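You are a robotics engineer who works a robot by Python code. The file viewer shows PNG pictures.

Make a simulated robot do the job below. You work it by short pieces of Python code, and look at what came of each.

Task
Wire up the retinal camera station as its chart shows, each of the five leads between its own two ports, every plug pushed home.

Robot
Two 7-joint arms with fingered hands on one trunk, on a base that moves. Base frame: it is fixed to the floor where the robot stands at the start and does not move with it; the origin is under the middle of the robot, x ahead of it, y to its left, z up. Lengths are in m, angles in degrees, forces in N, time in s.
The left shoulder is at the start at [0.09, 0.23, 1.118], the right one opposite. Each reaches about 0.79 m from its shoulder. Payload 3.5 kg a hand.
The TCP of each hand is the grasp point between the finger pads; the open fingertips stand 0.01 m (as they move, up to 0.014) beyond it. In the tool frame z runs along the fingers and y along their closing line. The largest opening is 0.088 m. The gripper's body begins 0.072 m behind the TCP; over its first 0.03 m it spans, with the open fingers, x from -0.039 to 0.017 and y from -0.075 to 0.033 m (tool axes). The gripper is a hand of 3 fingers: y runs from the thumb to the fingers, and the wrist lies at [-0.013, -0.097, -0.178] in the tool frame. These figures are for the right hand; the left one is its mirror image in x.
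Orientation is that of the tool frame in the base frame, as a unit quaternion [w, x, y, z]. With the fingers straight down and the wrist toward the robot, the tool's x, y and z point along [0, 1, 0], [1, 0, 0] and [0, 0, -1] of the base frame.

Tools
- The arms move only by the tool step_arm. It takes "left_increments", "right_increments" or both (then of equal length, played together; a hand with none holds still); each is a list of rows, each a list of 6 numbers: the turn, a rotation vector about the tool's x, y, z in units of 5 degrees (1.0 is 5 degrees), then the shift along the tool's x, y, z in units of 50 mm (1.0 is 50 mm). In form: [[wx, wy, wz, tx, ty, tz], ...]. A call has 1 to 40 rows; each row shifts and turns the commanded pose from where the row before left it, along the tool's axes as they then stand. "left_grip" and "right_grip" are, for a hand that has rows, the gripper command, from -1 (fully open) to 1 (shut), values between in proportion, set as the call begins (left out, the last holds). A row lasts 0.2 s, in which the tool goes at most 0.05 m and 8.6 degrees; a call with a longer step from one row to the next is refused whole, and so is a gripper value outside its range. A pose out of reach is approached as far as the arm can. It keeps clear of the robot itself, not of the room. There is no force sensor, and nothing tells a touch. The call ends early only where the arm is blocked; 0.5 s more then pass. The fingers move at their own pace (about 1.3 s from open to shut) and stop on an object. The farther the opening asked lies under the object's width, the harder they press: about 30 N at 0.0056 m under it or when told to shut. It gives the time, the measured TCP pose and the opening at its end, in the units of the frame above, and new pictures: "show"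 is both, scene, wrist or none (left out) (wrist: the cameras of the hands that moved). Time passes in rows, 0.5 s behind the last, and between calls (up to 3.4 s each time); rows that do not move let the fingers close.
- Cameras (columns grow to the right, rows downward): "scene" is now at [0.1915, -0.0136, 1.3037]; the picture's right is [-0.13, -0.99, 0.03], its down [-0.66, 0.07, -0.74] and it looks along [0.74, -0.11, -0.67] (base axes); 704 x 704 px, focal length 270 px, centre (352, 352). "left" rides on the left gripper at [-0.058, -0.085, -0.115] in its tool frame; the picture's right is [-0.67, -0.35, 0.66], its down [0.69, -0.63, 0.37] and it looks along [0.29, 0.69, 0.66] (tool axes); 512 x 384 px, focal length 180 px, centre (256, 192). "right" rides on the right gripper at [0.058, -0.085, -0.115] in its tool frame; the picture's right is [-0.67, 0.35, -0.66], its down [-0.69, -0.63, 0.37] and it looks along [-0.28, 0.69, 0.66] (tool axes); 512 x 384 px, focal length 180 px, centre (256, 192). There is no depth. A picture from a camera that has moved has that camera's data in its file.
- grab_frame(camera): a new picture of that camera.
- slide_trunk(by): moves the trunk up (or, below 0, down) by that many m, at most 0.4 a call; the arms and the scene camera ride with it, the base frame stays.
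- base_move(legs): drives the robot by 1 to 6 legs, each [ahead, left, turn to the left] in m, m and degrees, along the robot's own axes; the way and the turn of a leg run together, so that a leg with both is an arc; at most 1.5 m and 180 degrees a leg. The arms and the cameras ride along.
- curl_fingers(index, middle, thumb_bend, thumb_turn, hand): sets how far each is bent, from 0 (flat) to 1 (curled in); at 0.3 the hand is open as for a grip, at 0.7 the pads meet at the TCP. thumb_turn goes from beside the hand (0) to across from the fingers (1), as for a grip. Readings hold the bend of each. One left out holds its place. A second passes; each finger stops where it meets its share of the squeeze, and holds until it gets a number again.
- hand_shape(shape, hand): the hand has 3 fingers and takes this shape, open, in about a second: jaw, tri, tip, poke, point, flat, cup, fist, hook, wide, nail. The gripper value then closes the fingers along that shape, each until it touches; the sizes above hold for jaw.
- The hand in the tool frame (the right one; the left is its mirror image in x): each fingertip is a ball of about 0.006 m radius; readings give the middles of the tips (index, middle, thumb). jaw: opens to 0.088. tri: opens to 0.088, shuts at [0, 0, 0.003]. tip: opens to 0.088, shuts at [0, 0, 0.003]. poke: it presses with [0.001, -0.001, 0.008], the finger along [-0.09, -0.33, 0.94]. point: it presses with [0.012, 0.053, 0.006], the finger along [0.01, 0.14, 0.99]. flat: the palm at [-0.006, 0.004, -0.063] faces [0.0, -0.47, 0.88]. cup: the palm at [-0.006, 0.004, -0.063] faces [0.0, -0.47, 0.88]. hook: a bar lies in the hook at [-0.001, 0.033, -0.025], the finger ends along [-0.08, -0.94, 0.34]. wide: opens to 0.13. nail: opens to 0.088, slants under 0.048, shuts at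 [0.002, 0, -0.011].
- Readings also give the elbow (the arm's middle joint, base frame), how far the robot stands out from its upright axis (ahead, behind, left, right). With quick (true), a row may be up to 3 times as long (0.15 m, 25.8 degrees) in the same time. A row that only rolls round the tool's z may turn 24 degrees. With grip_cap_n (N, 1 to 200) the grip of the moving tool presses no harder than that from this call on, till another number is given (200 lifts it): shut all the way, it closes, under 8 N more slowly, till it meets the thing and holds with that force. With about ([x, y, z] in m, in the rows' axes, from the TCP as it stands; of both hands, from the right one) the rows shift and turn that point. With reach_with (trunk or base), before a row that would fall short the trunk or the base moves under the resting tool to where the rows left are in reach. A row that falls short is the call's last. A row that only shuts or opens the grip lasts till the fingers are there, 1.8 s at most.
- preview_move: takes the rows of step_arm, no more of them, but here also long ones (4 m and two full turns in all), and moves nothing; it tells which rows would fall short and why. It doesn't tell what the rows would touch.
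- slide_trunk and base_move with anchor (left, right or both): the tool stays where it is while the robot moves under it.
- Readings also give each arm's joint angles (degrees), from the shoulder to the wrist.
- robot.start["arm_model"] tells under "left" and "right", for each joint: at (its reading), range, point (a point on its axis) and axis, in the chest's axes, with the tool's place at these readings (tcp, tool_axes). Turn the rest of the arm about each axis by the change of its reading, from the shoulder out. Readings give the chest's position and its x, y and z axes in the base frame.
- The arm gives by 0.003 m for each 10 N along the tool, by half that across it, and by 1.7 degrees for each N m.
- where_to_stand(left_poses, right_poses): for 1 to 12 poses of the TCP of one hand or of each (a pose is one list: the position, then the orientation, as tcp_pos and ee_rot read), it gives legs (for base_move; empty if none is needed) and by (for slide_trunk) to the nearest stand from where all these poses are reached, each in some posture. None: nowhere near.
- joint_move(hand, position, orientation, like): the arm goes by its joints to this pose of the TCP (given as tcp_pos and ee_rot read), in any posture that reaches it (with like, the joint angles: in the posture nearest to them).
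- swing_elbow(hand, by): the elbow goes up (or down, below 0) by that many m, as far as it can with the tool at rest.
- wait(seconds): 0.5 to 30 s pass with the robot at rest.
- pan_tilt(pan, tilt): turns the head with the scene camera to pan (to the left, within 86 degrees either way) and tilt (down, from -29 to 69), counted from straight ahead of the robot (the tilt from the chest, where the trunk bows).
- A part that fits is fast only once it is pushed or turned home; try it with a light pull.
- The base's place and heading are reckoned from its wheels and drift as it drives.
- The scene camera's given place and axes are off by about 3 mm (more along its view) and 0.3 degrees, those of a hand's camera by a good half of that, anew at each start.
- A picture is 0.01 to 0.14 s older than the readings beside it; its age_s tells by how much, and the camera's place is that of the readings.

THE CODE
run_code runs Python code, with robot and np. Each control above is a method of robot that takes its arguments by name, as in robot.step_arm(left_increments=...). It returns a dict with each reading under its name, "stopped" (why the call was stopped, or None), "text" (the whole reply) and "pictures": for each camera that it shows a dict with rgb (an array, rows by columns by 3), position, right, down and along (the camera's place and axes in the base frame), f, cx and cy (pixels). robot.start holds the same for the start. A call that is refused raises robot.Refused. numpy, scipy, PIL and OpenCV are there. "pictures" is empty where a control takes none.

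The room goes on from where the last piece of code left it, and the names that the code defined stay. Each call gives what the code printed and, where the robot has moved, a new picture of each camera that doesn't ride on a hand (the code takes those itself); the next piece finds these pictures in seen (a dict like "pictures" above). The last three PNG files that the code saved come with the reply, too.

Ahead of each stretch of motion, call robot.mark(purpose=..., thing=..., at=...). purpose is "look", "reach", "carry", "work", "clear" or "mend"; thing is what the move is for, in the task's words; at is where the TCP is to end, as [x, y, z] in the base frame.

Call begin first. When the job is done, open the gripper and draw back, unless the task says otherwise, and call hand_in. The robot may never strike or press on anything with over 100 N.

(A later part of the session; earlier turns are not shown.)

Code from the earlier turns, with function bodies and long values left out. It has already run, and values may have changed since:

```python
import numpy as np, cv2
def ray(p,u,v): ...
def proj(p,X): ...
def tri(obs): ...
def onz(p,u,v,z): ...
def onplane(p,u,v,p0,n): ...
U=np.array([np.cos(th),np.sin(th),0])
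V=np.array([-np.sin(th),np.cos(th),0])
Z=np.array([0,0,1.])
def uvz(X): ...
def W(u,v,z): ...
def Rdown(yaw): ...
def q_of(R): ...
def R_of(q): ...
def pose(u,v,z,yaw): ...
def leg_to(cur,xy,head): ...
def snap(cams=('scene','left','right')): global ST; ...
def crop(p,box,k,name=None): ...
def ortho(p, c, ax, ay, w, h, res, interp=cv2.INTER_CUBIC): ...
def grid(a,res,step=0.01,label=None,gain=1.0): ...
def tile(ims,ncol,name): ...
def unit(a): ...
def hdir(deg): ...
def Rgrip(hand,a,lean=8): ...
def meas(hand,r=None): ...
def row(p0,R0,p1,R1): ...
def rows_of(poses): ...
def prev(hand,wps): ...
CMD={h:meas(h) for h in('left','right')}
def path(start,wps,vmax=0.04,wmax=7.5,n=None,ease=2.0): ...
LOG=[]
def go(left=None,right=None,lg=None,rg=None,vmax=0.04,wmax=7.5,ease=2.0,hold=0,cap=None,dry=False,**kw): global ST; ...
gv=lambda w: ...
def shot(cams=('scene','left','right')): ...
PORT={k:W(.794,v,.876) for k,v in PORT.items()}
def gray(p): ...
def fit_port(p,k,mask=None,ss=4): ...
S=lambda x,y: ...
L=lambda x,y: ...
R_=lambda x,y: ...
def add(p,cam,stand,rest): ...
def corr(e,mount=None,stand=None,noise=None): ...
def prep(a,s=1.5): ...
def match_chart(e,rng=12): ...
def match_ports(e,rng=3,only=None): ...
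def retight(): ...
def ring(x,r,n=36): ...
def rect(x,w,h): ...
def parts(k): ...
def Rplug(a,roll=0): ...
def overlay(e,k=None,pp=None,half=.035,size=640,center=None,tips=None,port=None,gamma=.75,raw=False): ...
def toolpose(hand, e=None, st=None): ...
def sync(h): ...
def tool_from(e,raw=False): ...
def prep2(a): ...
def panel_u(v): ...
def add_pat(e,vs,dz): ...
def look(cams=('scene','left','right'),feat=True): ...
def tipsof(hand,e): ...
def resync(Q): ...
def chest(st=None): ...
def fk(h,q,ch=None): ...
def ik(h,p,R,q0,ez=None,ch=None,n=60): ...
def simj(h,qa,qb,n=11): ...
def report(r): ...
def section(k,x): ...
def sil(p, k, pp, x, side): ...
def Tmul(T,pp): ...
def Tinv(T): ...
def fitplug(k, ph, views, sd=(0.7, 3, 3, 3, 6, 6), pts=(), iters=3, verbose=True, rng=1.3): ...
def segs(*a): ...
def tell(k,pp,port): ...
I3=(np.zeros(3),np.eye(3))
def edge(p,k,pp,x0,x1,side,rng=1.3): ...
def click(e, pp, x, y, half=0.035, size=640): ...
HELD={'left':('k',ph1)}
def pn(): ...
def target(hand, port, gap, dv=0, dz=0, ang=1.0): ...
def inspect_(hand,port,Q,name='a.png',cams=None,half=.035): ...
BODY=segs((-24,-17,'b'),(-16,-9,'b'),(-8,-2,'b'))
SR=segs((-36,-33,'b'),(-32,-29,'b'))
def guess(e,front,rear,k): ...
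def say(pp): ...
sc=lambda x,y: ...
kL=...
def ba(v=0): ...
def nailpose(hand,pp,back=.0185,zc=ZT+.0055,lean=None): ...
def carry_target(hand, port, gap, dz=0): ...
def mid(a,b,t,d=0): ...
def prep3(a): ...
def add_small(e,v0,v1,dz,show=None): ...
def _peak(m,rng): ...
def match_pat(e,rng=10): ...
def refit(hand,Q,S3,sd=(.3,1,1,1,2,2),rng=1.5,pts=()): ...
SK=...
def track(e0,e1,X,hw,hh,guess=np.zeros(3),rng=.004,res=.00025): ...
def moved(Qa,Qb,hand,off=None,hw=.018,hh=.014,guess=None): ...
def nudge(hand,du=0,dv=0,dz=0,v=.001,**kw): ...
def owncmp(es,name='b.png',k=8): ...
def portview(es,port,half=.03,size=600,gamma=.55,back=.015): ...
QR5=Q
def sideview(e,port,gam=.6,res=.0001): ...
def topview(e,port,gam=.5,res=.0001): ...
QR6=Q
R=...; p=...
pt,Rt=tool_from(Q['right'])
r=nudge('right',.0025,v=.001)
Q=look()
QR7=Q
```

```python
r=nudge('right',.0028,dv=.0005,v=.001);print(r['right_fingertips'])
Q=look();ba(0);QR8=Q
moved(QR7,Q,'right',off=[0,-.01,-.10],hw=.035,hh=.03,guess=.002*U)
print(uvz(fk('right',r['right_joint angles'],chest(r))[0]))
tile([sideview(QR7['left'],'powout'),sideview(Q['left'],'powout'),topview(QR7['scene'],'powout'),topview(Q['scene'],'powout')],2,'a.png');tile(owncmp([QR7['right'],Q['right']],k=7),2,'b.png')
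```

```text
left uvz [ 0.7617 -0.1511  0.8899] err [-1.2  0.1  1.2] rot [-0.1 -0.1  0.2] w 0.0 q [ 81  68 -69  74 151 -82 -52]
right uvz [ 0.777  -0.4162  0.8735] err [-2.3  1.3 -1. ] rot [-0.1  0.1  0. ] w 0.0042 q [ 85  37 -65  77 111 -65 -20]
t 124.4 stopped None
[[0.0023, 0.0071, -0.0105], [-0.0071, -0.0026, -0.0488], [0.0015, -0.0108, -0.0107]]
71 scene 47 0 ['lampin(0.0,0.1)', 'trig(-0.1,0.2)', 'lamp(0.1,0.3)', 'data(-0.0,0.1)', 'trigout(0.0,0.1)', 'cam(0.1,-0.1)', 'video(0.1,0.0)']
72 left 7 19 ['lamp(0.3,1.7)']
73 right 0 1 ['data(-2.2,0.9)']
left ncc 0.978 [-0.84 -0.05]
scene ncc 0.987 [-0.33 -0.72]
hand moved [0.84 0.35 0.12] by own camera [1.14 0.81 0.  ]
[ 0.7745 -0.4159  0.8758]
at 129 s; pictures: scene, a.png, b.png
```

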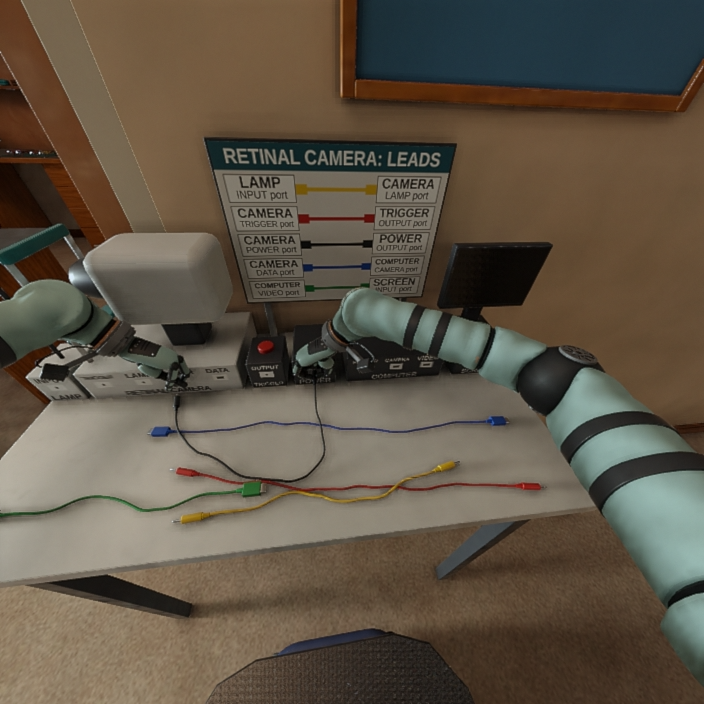

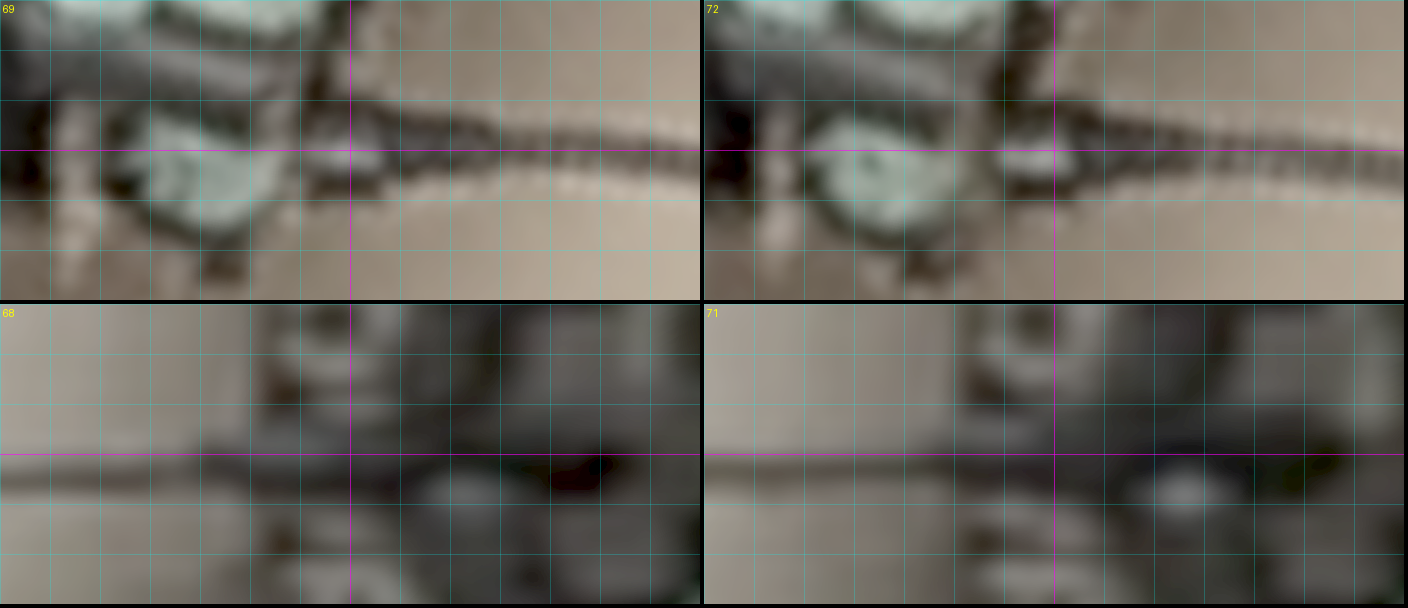

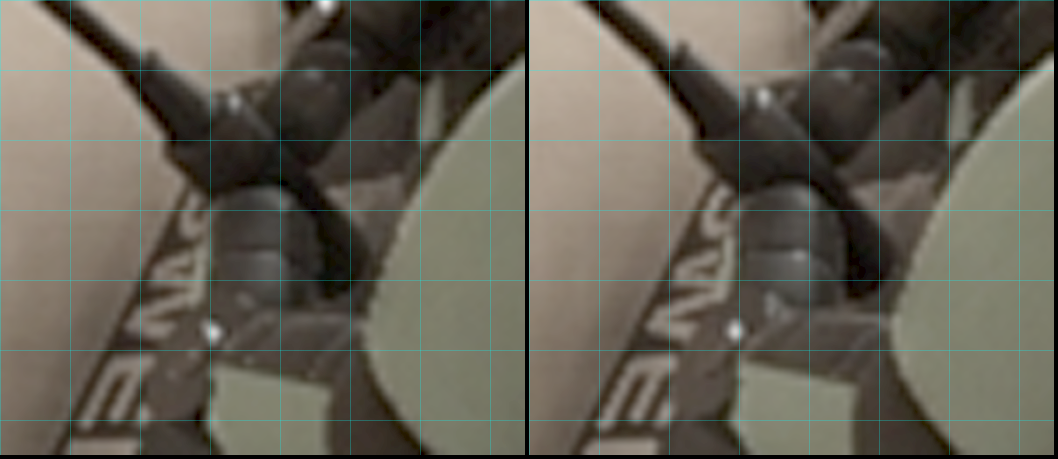

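```python
robot.mark(purpose='work',thing='black lead, light pull on the right plug',at=(CMD['right'][0]-.006*U).tolist())
r=nudge('right',-.006,v=.0012,rg=1.0,cap=3);print(r['right_fingertips'])
Q=look();ba(0);QR9=Q
moved(QR8,Q,'right',off=[0,-.01,-.10],hw=.035,hh=.03,guess=-.003*U)
tile([sideview(QR8['left'],'powout'),sideview(Q['left'],'powout'),topview(QR8['scene'],'powout'),topview(Q['scene'],'powout')],2,'a.png');tile(owncmp([QR8['right'],Q['right']],k=7),2,'b.png')
```

```text
left uvz [ 0.7644 -0.1515  0.889 ] err [ 1.5 -0.2  0.3] rot [-0.1 -0.1  0.2] w 0.0 q [ 81  68 -69  74 151 -82 -52]
right uvz [ 0.7747 -0.4153  0.8748] err [1.4 2.2 0.3] rot [-0.1  0.1 -0.3] w 0.0058 q [ 85  38 -65  79 110 -65 -19]
t 131.5 stopped None
[[0.0023, 0.0071, -0.0105], [-0.0075, -0.0033, -0.046], [0.0011, -0.0112, -0.0106]]
74 scene 47 0 ['lampin(-0.0,-0.0)', 'trig(-0.1,0.0)', 'lamp(0.0,0.1)', 'data(-0.0,-0.1)', 'trigout(-0.1,0.1)', 'cam(-0.0,0.0)', 'video(0.0,0.0)']
75 left 8 19 ['lamp(0.2,-0.3)', 'trigout(-1.7,-1.2)']
76 right 0 1 ['data(0.7,-0.1)']
left ncc 0.969 [ 1.92 -0.96]
scene ncc 0.982 [-0.83  0.31]
hand moved [-2.01  0.76  1.15] by own camera [-2.27  0.74  0.8 ]
at 137 s; pictures: scene, a.png, b.png
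```

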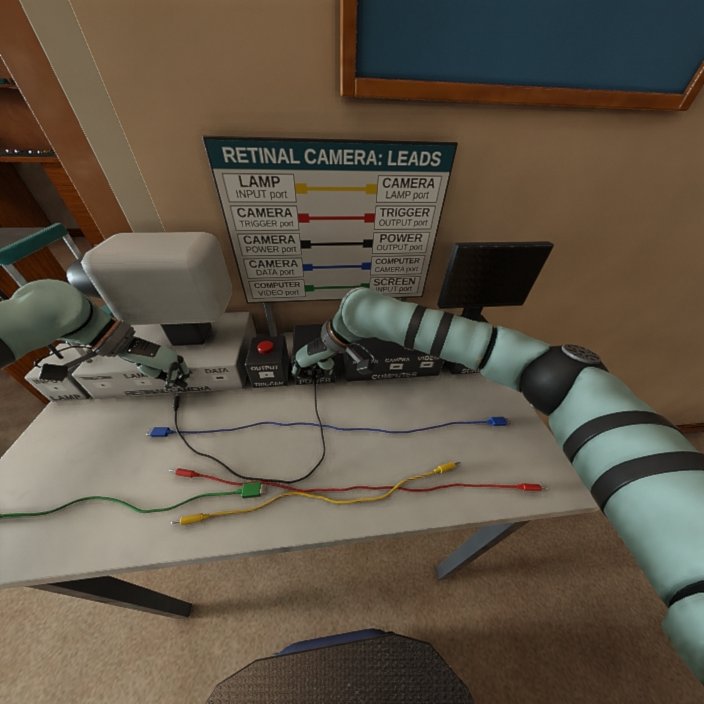

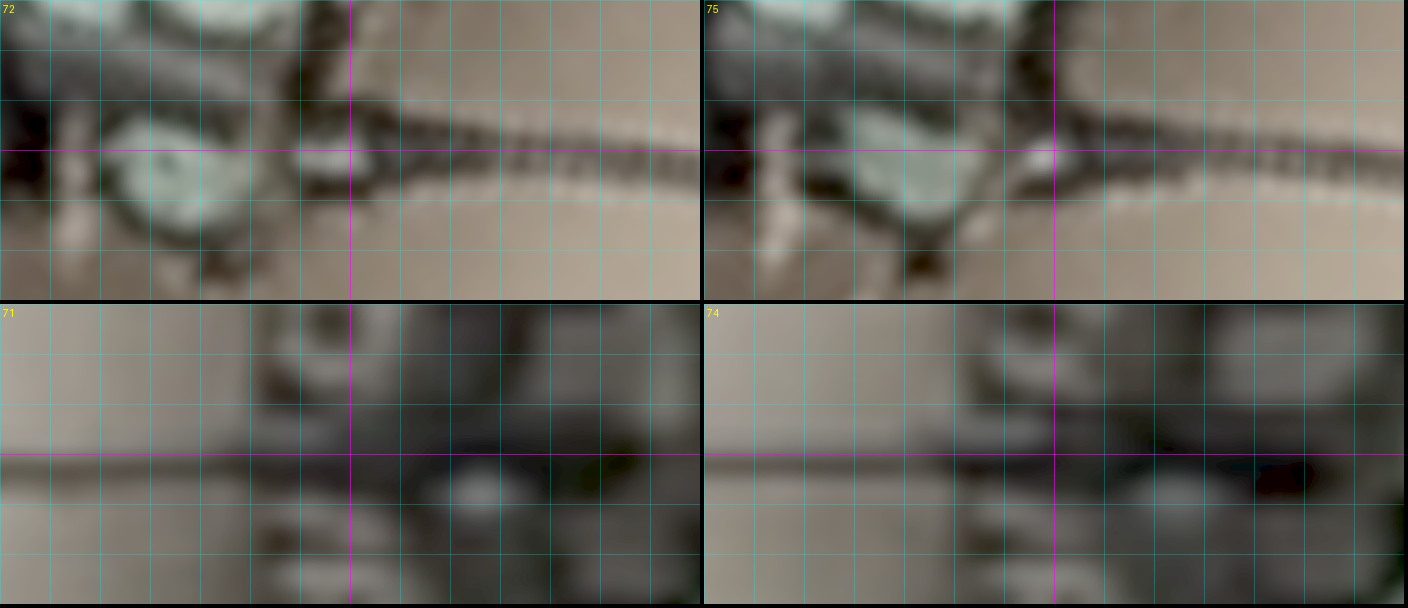

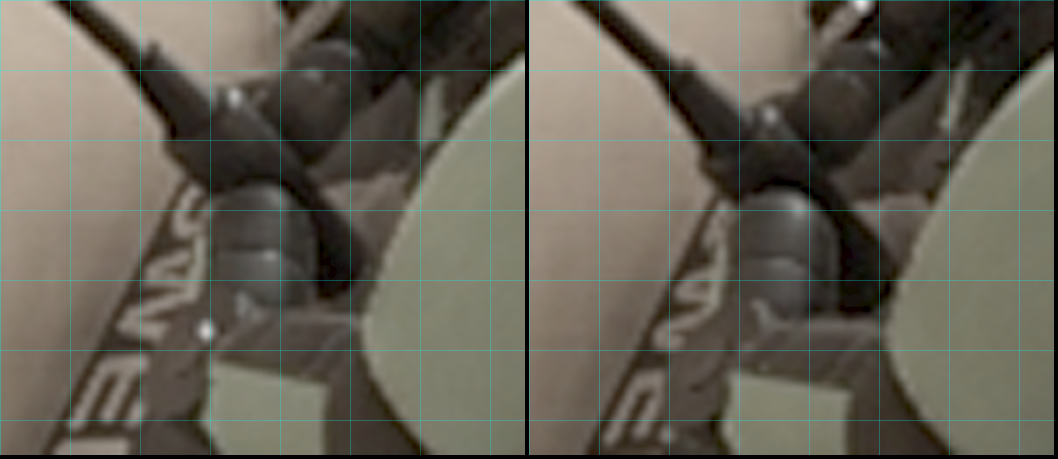

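```python
del HELD['right']
kL=fitplug('k',kL,[(Q['scene'],I3,BODY+SR),(Q['left'],I3,BODY+SR),(Q['right'],I3,BODY)],sd=(.5,2,.5,1,2,6),rng=2,verbose=False);say(kL)
robot.mark(purpose='clear',thing='black lead, right plug',at=(CMD['right'][0]+.04*Z-.012*U).tolist())
r=go(right=[CMD['right']],rg=gv(.022),cap=20,ease=0,hold=1)
p,R=CMD['right']
r=go(right=[(p+.02*Z-.004*U,R),(p+.04*Z-.012*U,R)],vmax=.015,ease=1)
robot.mark(purpose='mend',thing='black lead, left plug',at=(kL[0]-.014*U).tolist())
r=robot.hand_shape(shape='nail',hand='left');ST=r;LOG.append(r)
g=nailpose('left',(kL[0]-.0185*kL[1][:,0]+.0185*hdir(11),Rplug(hdir(11))),lean=18)
r=go(left=[(g[0]+.028*Z,g[1])],lg=gv(.02),vmax=.012,wmax=4,hold=1);print(r['left_fingertips'])
Q=look();ba(3);resync(Q)
kRin=(PORT['powout'].copy(),Rplug(pn()))
tile([overlay(Q[c],'k',kL,tips=tipsof('left',Q['left']),half=.045) for c in('left','right','scene')]+[overlay(Q[c],'k',kRin,half=.035,gamma=.55) for c in('left','right','scene')],3,'a.png')
```

```text
front [ 0.7772 -0.1305  0.845 ] heading 15.8 pitch -2.9 roll 0.1
left uvz [ 0.7641 -0.1515  0.8892] err [ 1.2 -0.3  0.5] rot [-0.1 -0.1  0.2] w 0.0 q [ 81  68 -69  74 151 -82 -52]
right uvz [ 0.7739 -0.4166  0.875 ] err [0.5 0.9 0.5] rot [-0.1  0.1 -0.3] w 0.0216 q [ 85  38 -65  79 110 -64 -19]
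t 138.6 stopped None
left uvz [ 0.7642 -0.1517  0.8891] err [ 1.3 -0.4  0.4] rot [-0.1 -0.1  0.2] w 0.0 q [ 81  68 -69  74 151 -82 -52]
right uvz [ 0.7633 -0.4165  0.9158] err [1.9 1.  1.3] rot [-0.1  0.1 -0.3] w 0.0216 q [ 89  41 -64  84 113 -68 -14]
t 140.4 stopped None
left uvz [ 0.7656 -0.1351  0.8657] err [ 0.9 -0.6  2.3] rot [-0.3  0.2 -0.1] w 0.019 q [ 71  78 -66  92 130 -52 -55]
right uvz [ 0.7633 -0.4163  0.9157] err [1.9 1.2 1.2] rot [-0.1  0.1 -0.3] w 0.0216 q [ 89  41 -64  84 113 -68 -14]
t 143.9 stopped None
[[-0.0022, 0.0161, -0.0098], [0.0079, -0.0041, -0.0389], [-0.0018, -0.0172, -0.0108]]
77 scene 43 0 ['data(0.0,-0.2)', 'trigout(-0.0,-0.0)', 'printer(-0.1,-0.1)', 'cam(-0.0,-0.1)', 'video(-0.0,-0.1)', 'screen(0.0,-0.1)']
78 left 15 10 ['lamp(0.7,0.7)', 'trigout(0.3,0.7)']
79 right 0 7 ['data(-1.8,0.8)', 'trigout(-1.7,0.7)']
77 s33 scene 49 rms 0.02 [ 0.   0.   0.   0.1 -0.   0. ]
78 s33 left 27 rms 0.04 [ 0.2 -0.8 -0.4  0.5  1.5  0.7]
79 s33 right 9 rms 0.03 [ 0.   1.6 -0.5 -0.3  0.1  1. ]
left cmd moved by [ 0.1 -0.6  0.7] [-0.2   0.21 -0.19]
right cmd moved by [0.9 0.1 0.7] [-0.07  0.3  -0.12]
at 144 s; pictures: scene, a.png
```

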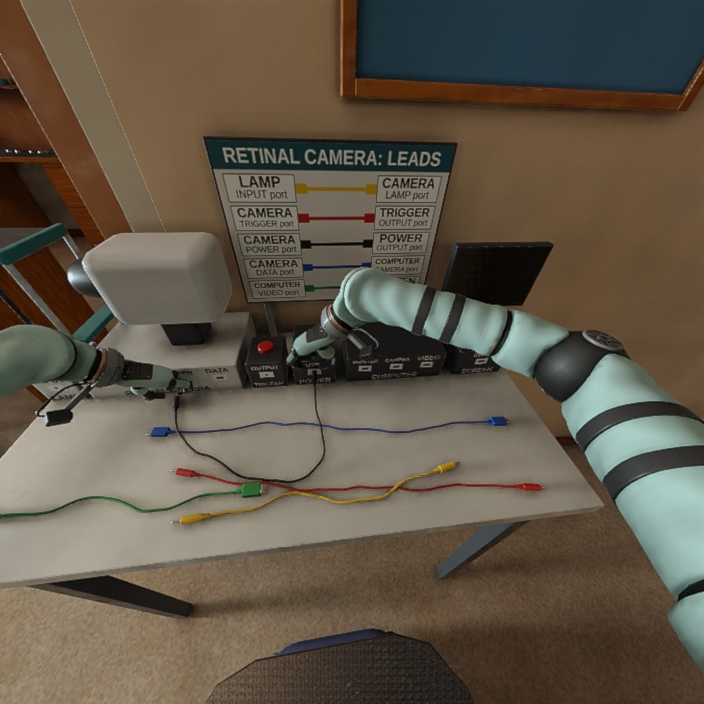

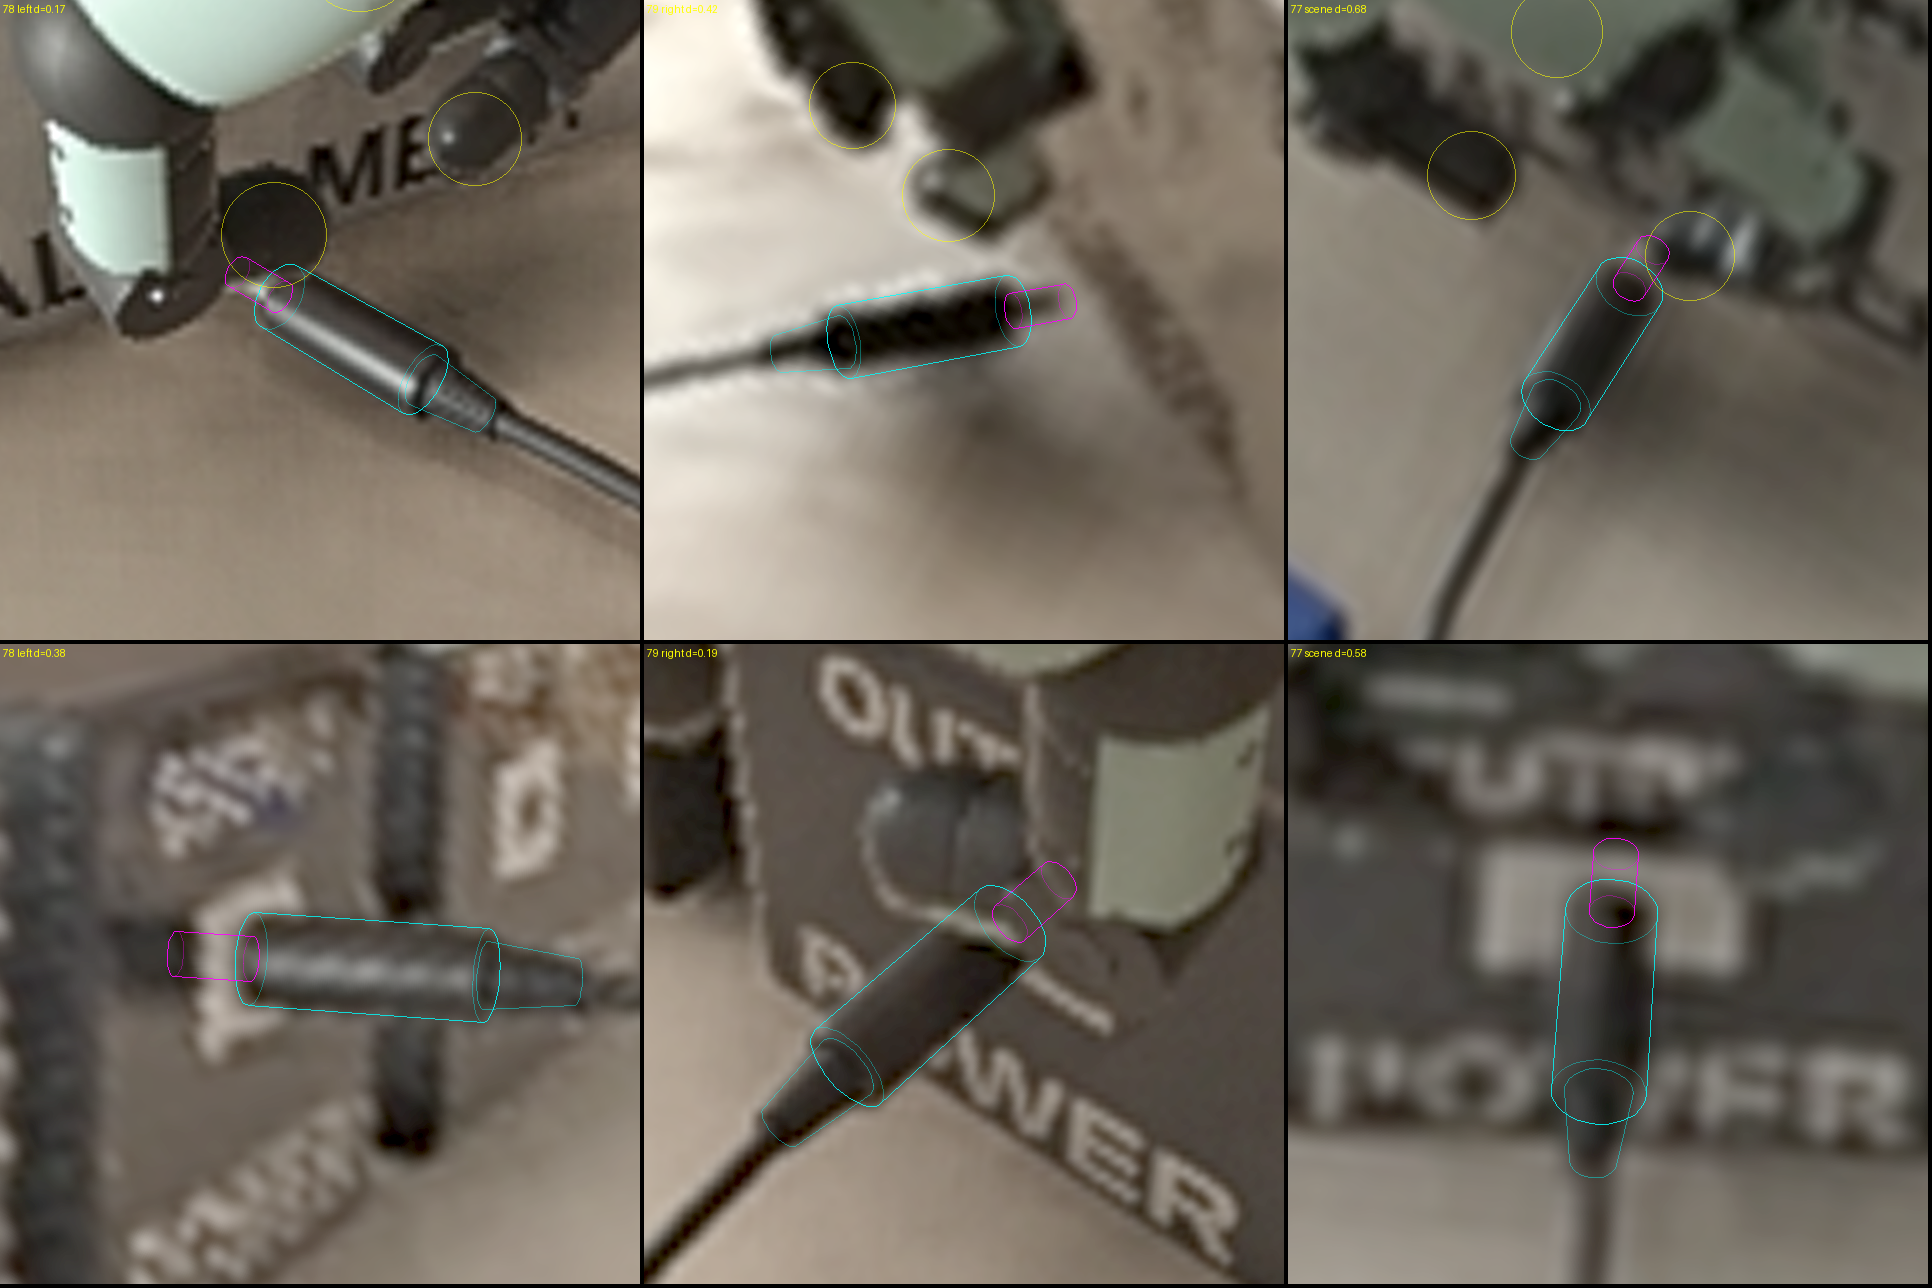

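```python
kL=(kL[0]-.001*kL[1][:,0],kL[1])
g=nailpose('left',(kL[0]-.0185*kL[1][:,0]+.0185*hdir(11),Rplug(hdir(11))),lean=18)
robot.mark(purpose='reach',thing='black lead, left plug',at=g[0].tolist())
r=go(left=[g],vmax=.008,wmax=3)
Q=look(('left',));ba(1);pt,Rt=tool_from(Q['left']);print('dev',uvz(pt-g[0])*1e3,uvz(tipsof('left',Q['left'])))
tile([overlay(Q['left'],'k',kL,tips=tipsof('left',Q['left']))],1,'a.png')
```

```text
left uvz [ 0.7623 -0.1354  0.8384] err [-1.4 -0.6  3. ] rot [-0.  -0.4 -0.2] w 0.0196 q [ 68  76 -66  91 127 -48 -58]
right uvz [ 0.7629 -0.4167  0.9158] err [0.6 0.7 0.6] rot [ 0.  -0.2 -0.2] w 0.0216 q [ 89  41 -64  83 113 -68 -14]
t 145.6 stopped None
80 left 15 9 ['lamp(0.1,0.1)', 'trigout(0.2,0.1)', 'printer(-0.1,0.4)']
80 s34 left 27 rms 0.04 [-0.1 -0.1 -0.3  0.2 -1.2 -0.1]
dev [-0.1613 -0.1421  1.1262] [[ 0.7605 -0.1517  0.8459]
 [ 0.7581 -0.1318  0.8759]
 [ 0.7562 -0.1205  0.846 ]]
at 146 s; pictures: scene, a.png
```

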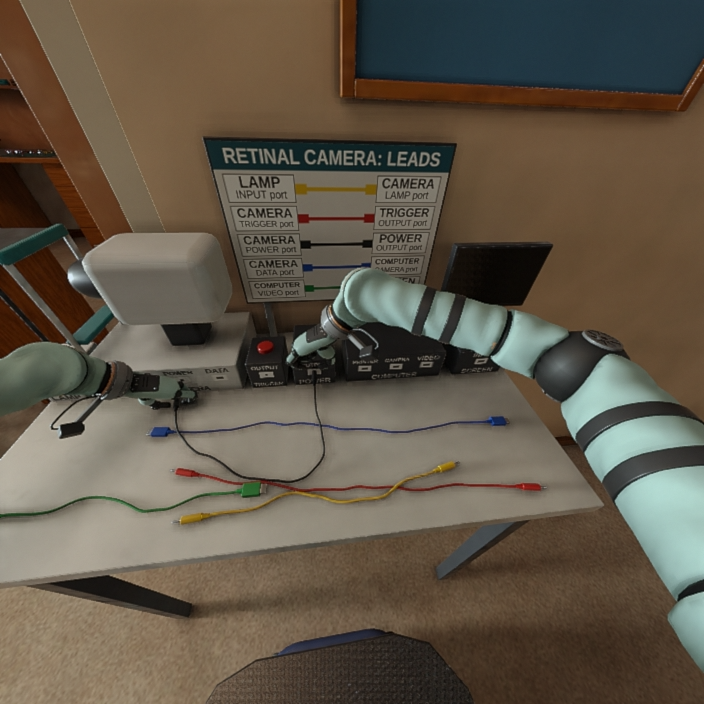

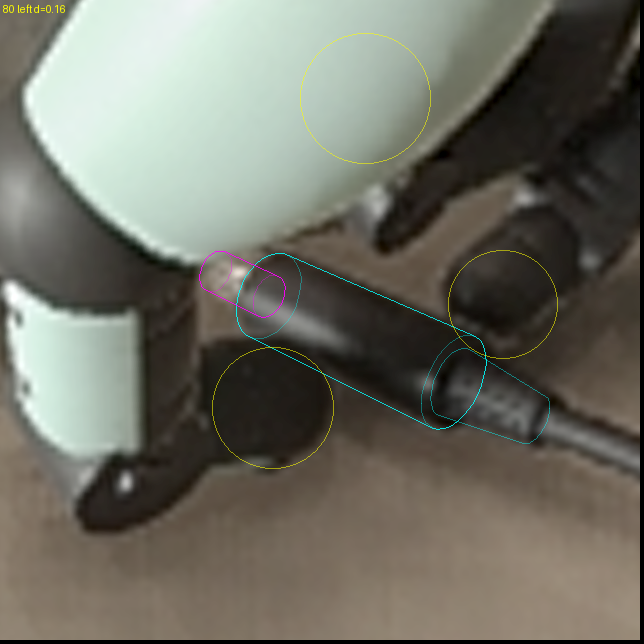

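```python
def grip(hand,cap=25):
    r=go(**{hand:[CMD[hand]],hand[0]+'g':1.0},cap=5,ease=0,hold=4);w1=r[hand+'_grip_width']
    r=go(**{hand:[CMD[hand]],hand[0]+'g':1.0},cap=cap,ease=0,hold=1);print('widths',w1,r[hand+'_grip_width'],r[hand+'_fingertips']);return r
r=grip('left')
Q=look(('left',));ba(0);T=tool_from(Q['left']);print('dev',uvz(T[0]-g[0])*1e3)
ph=Tmul(Tinv(T),kL)
ph=fitplug('k',ph,[(Q['left'],T,SK['own'])],sd=(.3,2,.5,1,2,5),rng=2);HELD['left']=('k',ph)
ims=[overlay(Q['left'],'k',Tmul(T,ph),tips=tipsof('left',Q['left']),gamma=.6)]
assert r['left_grip_width']>.003
robot.mark(purpose='carry',thing='black lead, left plug to the camera POWER port',at=(PORT['power']-.015*U).tolist())
t=carry_target('left','power',.024)
r=go(left=[(g[0]+.014*Z-.004*U,g[1]),t],vmax=.009,wmax=3)
Q=look();ba(3);refit('left',Q,SK,sd=(.3,1.5,1.5,1,4,4),rng=1.8)
pp=inspect_('left','power',Q,cams=['left','right','scene'],half=.03);resync(Q);tile(ims,1,'b.png')
```

```text
left uvz [ 0.7648 -0.135   0.8363] err [ 1.1 -0.2  0.9] rot [-0.  -0.4 -0.2] w 0.009 q [ 68  76 -66  91 127 -49 -58]
right uvz [ 0.7631 -0.4166  0.9159] err [0.7 0.8 0.7] rot [ 0.  -0.2 -0.2] w 0.0216 q [ 89  41 -64  84 113 -68 -14]
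t 147.1 stopped None
left uvz [ 0.7646 -0.1352  0.8361] err [ 0.8 -0.4  0.7] rot [-0.  -0.4 -0.2] w 0.0069 q [ 68  76 -66  91 127 -48 -58]
right uvz [ 0.7631 -0.4166  0.9159] err [0.7 0.8 0.7] rot [ 0.  -0.2 -0.2] w 0.0216 q [ 89  41 -64  84 113 -68 -14]
t 147.9 stopped None
widths 0.009 0.0069 [[-0.0025, 0.0086, -0.0112], [0.0067, -0.0024, -0.0489], [-0.0018, -0.0083, -0.0129]]
81 left 15 9 ['lamp(-0.5,-0.5)', 'trigout(-1.0,-0.3)']
dev [-0.2208  0.3874  0.377 ]
change [-0.01 -2.9   0.17 -0.01 -0.75 -7.31] +- [0.3  0.66 0.51 1.   2.02 2.06] tip sd [0.77 0.6 ]
81:-34v-0.14 81:-30v1.35 81:-24v-0.13 81:-13^0.14 81:-9^-0.05
left uvz [ 0.7518 -0.1472  0.8736] err [-0.2  1.5  1.4] rot [-0.  -0.3  0.3] w 0.0063 q [ 71  79 -65  94 133 -54 -63]
right uvz [ 0.7632 -0.4162  0.9158] err [0.9 1.2 0.6] rot [ 0.  -0.2 -0.2] w 0.0216 q [ 89  41 -64  84 113 -68 -14]
t 149.8 stopped None
82 scene 42 0 ['data(0.0,0.1)', 'trigout(0.0,-0.1)', 'printer(0.0,0.0)', 'cam(0.0,-0.0)', 'video(0.1,-0.1)', 'screen(-0.0,0.1)']
83 left 9 14 ['lamp(1.2,0.7)', 'trigout(1.0,0.7)', 'printer(-0.4,0.8)']
84 right 0 7 ['data(-1.6,0.8)', 'trigout(-1.5,0.6)']
82 s37 scene 48 rms 0.03 [ 0.  -0.   0.   0.   0.1  0.1]
83 s37 left 26 rms 0.03 [-0.  -1.3 -0.6  0.8 -0.4  1. ]
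84 s37 right 9 rms 0.04 [ 0.1  1.5 -0.6 -0.2  0.1  1. ]
change [-0.02  2.51  1.08  0.03 -1.34  1.96] +- [0.3  0.5  0.43 1.   0.87 0.98] tip sd [0.65 0.56]
83:-34^0.88 83:-34v0.07 83:-30v0.30 83:-24v0.08 83:-13^0.10 83:-9^-0.08 82:-34^-0.14 82:-34v-0.29 82:-26^-0.75 82:-26v-0.06 84:-34^-0.29 84:-34v-0.32 84:-4v-0.27
tip-port mm [-14.45   3.8    0.34] yaw 2.1 pitch 1.5 roll -0.2
gap 23.45 tool - cmd [ 0.66  0.85 -0.93] [ 0.09 -0.21  0.25] [[-0.0025, 0.0086, -0.0112], [0.007, -0.0028, -0.0506], [-0.0013, -0.0099, -0.0116]]
left cmd moved by [ 0.7  0.9 -0.9] [ 0.09 -0.21  0.25]
right cmd moved by [-0.   0.   0.1] [ 0.   -0.01  0.01]
at 150 s; pictures: scene, a.png, b.png
```

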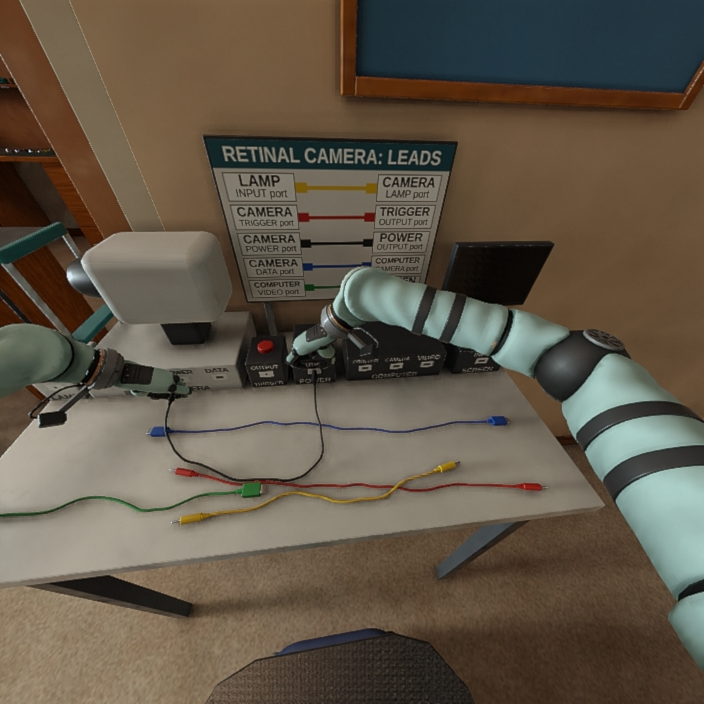

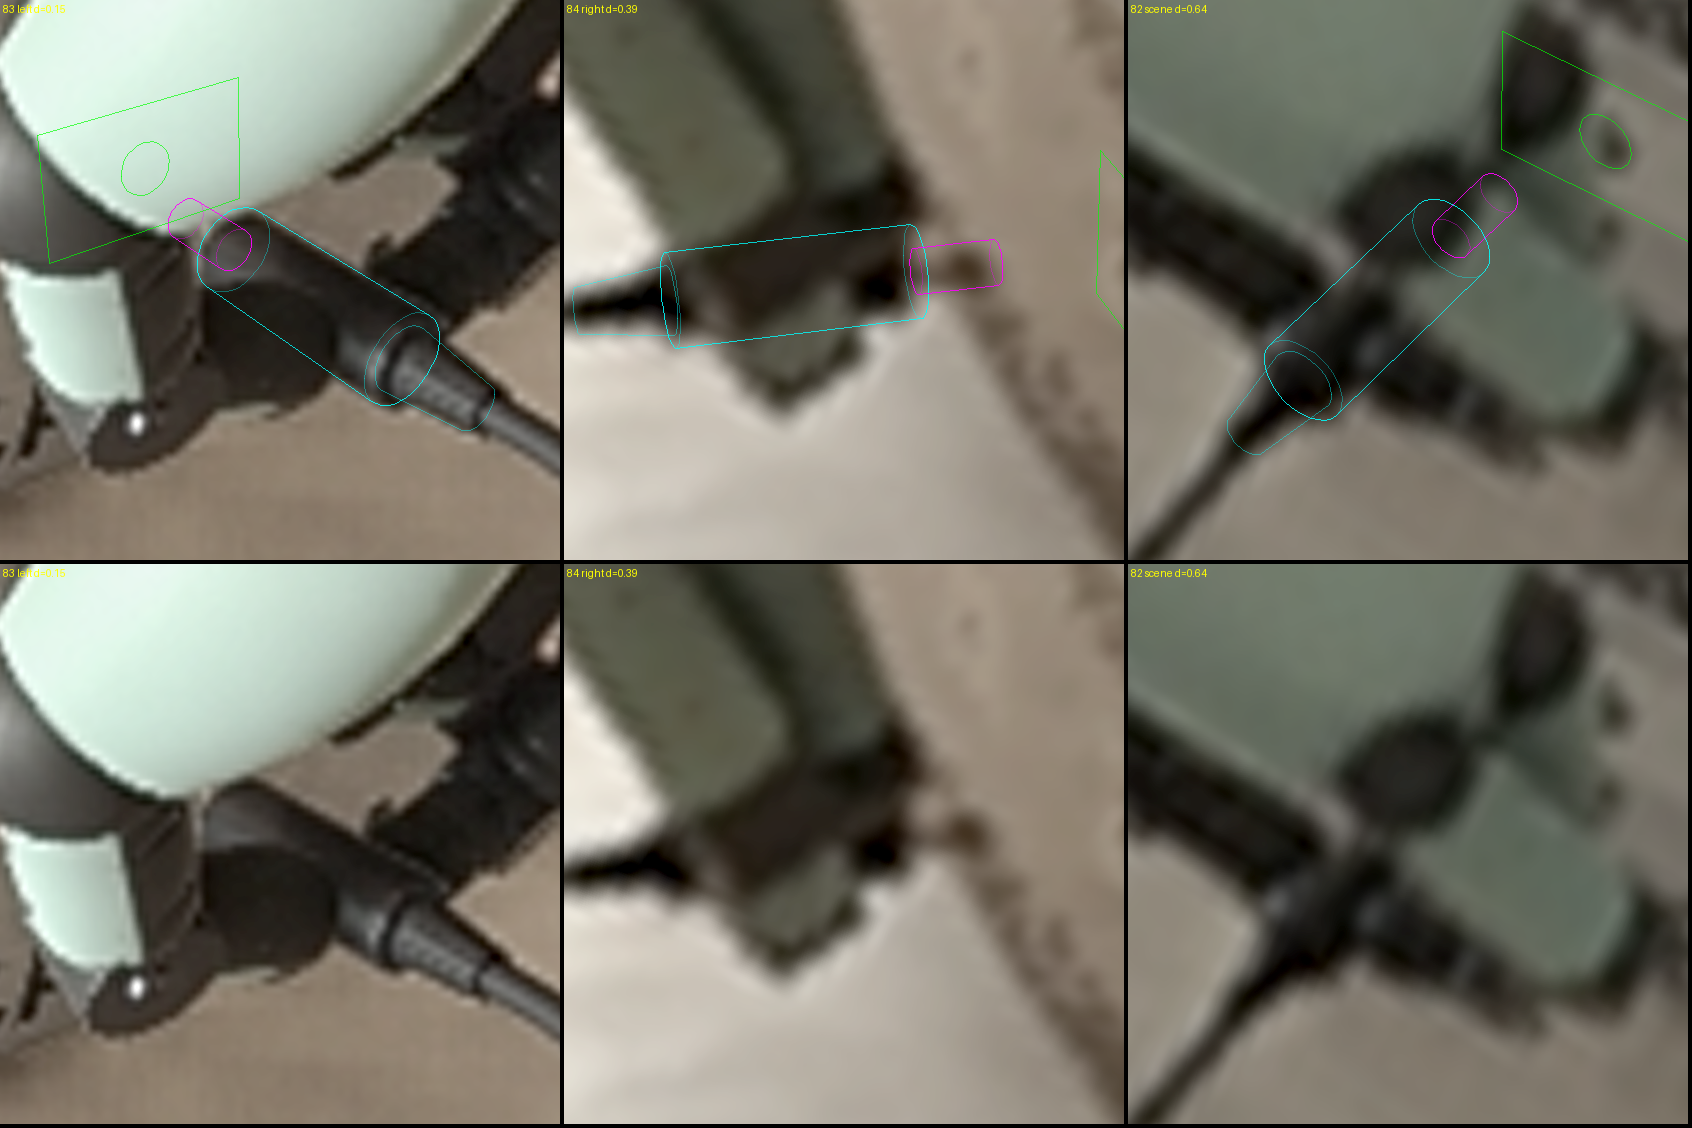

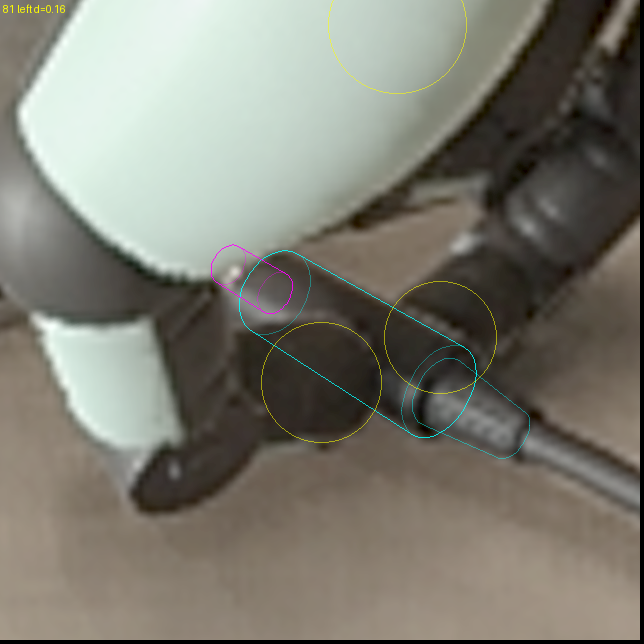

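```python
T=tool_from(Q['left'])
SKL=dict(own=segs((-36,-33,'v'),(-32,-29,'v'),(-26,-23,'v'),(-15,-11,'^'),(-11,-7,'^'),(-7,-3,'^')),scene=segs((-36,-31,'b')),obs=segs((-36,-31,'b'),(-5,-1,'v')))
refit('left',Q,SKL,sd=(1,1.5,1.5,1,4,4),pts=[(Q['right'],T,np.array([.0075,0,0]),click(Q['right'],pp,973-564,268,half=.03,size=560),.25),(Q['left'],T,np.array([-.037,0,0]),click(Q['left'],pp,481,410,half=.03,size=560),.4)])
tell('k',Tmul(T,HELD['left'][1]),'power')
r=go(left=[target('left','power',.0125)],vmax=.006,wmax=2)
Q=look();ba(3);refit('left',Q,SKL)
pp=inspect_('left','power',Q,cams=['left','right','scene'],half=.03);resync(Q)
```

```text
change [-0.74  0.15  0.05  0.03  0.1   0.09] +- [0.33 0.3  0.26 1.   0.59 0.65] tip sd [0.39 0.33]
83:-34v-0.01 83:-30v0.07 83:-24v0.02 83:-13^0.17 83:-9^0.01 83:-5^-0.09 82:-34^-0.34 82:-34v-0.25 84:-34^-0.43 84:-34v-0.29 84:-3v-0.18
tip-port mm [-15.19   3.94   0.35] yaw 2.2 pitch 1.4 roll -0.2
left uvz [ 0.7632 -0.1513  0.8723] err [-0.8 -0.5  0.9] rot [-0.2  0.1  0. ] w 0.0063 q [ 72  76 -64  89 136 -59 -65]
right uvz [ 0.7633 -0.4163  0.9158] err [1.  1.1 0.6] rot [ 0.  -0.1 -0.2] w 0.0216 q [ 89  41 -64  84 113 -68 -14]
t 150.8 stopped None
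85 scene 42 0 ['data(0.1,0.1)', 'trigout(0.1,-0.1)', 'printer(0.0,-0.0)', 'cam(0.1,-0.0)', 'video(0.1,-0.1)', 'screen(0.0,0.1)']
86 left 7 12 ['lamp(0.9,1.1)', 'trigout(1.4,0.9)']
87 right 0 7 ['data(-1.8,0.7)', 'trigout(-1.6,0.6)']
85 s38 scene 48 rms 0.03 [-0.  -0.   0.   0.   0.   0.1]
86 s38 left 21 rms 0.05 [-0.2 -0.8 -0.8 -0.5 -0.1  0.4]
87 s38 right 9 rms 0.03 [ 0.   1.5 -0.5 -0.1  0.1  1. ]
change [-0.   -0.05  0.13  0.02 -0.38  0.28] +- [0.3  0.33 0.28 1.   0.6  0.68] tip sd [0.42 0.36]
86:-34v-0.03 86:-30v0.14 86:-24v-0.00 86:-13^0.21 86:-9^0.02 86:-5^-0.15 85:-34^-0.55 85:-34v-0.16 87:-34^-0.17 87:-34v-0.46 87:-3v-0.04
tip-port mm [-4.23  0.1  -0.05] yaw 0.1 pitch 0.2 roll -0.2
gap 13.23 tool - cmd [-0.76  0.09 -0.05] [-0.13  0.15 -0.06] [[-0.0025, 0.0086, -0.0112], [0.007, -0.0028, -0.0506], [-0.0023, -0.0099, -0.0121]]
left cmd moved by [-0.8  0.1 -0. ] [-0.13  0.15 -0.06]
right cmd moved by [ 0.  -0.1  0. ] [ 0.   -0.01  0.  ]
at 151 s; pictures: scene, a.png
```

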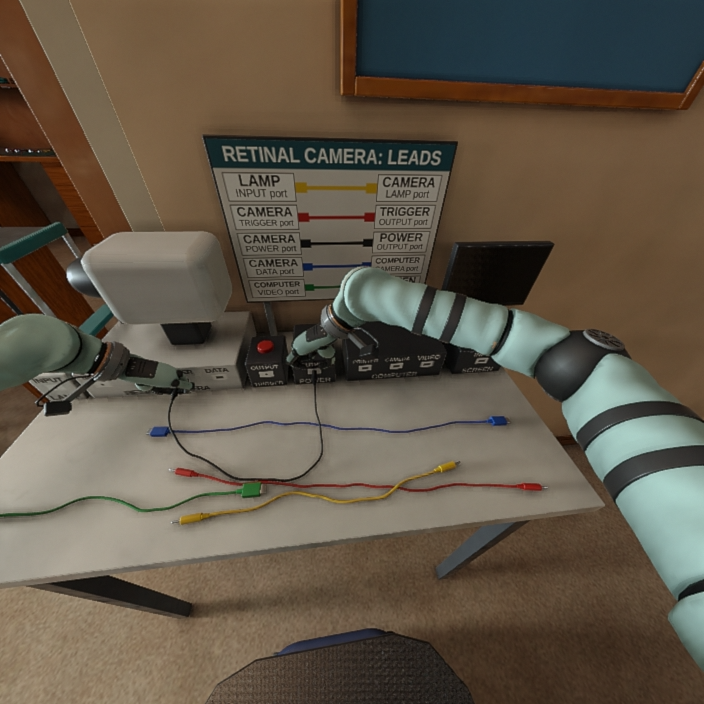

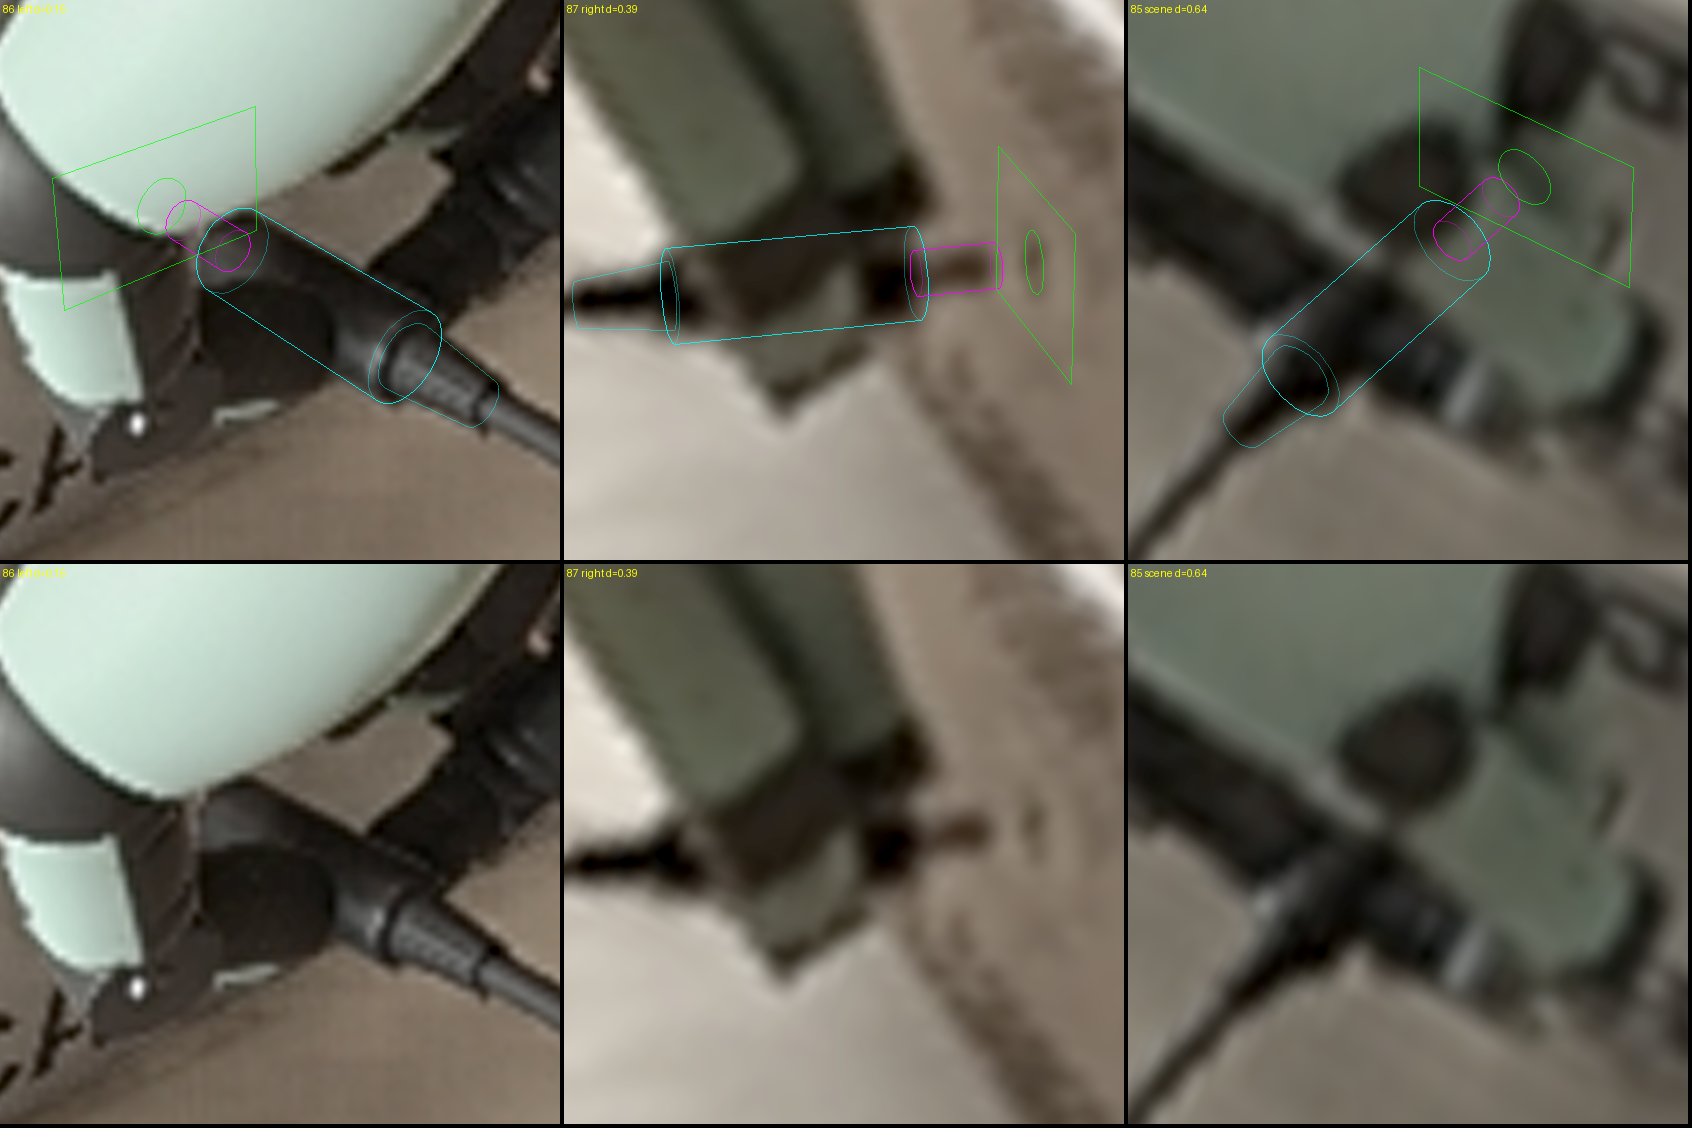

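```python
robot.mark(purpose='work',thing='black lead, left plug into the camera POWER port',at=target('left','power',0)[0].tolist())
QL1=Q
r=go(left=[target('left','power',.0045,ang=0)],vmax=.002,ease=0)
Q=look();ba(3);QL2=Q
pp=inspect_('left','power',Q,cams=['left','right'],half=.03,name='c.png')
tile([sideview(QL1['right'],'power'),sideview(Q['right'],'power')]+owncmp([QL1['left'],Q['left']],k=7),2,'a.png')
```

```text
left uvz [ 0.7724 -0.1508  0.8728] err [0.4 0.  1.4] rot [-0.  -0.2 -0. ] w 0.0063 q [ 73  74 -64  86 137 -60 -65]
right uvz [ 0.7622 -0.4163  0.914 ] err [-0.1  1.3 -1.3] rot [ 0.  -0.1 -0.2] w 0.0216 q [ 89  41 -64  84 113 -68 -14]
t 152.3 stopped None
88 scene 41 0 ['data(-0.1,0.0)', 'trigout(-0.1,-0.0)', 'printer(-0.1,0.0)', 'cam(-0.1,0.0)', 'video(-0.0,-0.1)', 'screen(-0.1,-0.0)']
89 left 6 12 ['lamp(-1.2,-1.3)', 'trigout(-3.7,-1.3)']
90 right 0 7 ['data(-1.2,-0.4)']
88 s39 scene 47 rms 0.03 [-0.1  0.   0.1 -0.   0.   0.1]
89 s39 left 20 rms 0.03 [0.8 1.1 0.6 0.4 0.3 0.6]
90 s39 right 8 rms 0.04 [ 0.   0.8  0.5  0.3 -0.   0.6]
tip-port mm [ 4.13 -0.8   0.3 ] yaw 0.1 pitch 0.4 roll -0.2
gap 4.87 tool - cmd [-0.35 -0.81 -0.05] [ 0.04 -0.13  0.02] [[-0.0038, 0.0069, -0.0112], [0.0077, -0.0014, -0.0486], [-0.0023, -0.0099, -0.0121]]
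at 152 s; pictures: scene, c.png, a.png
```

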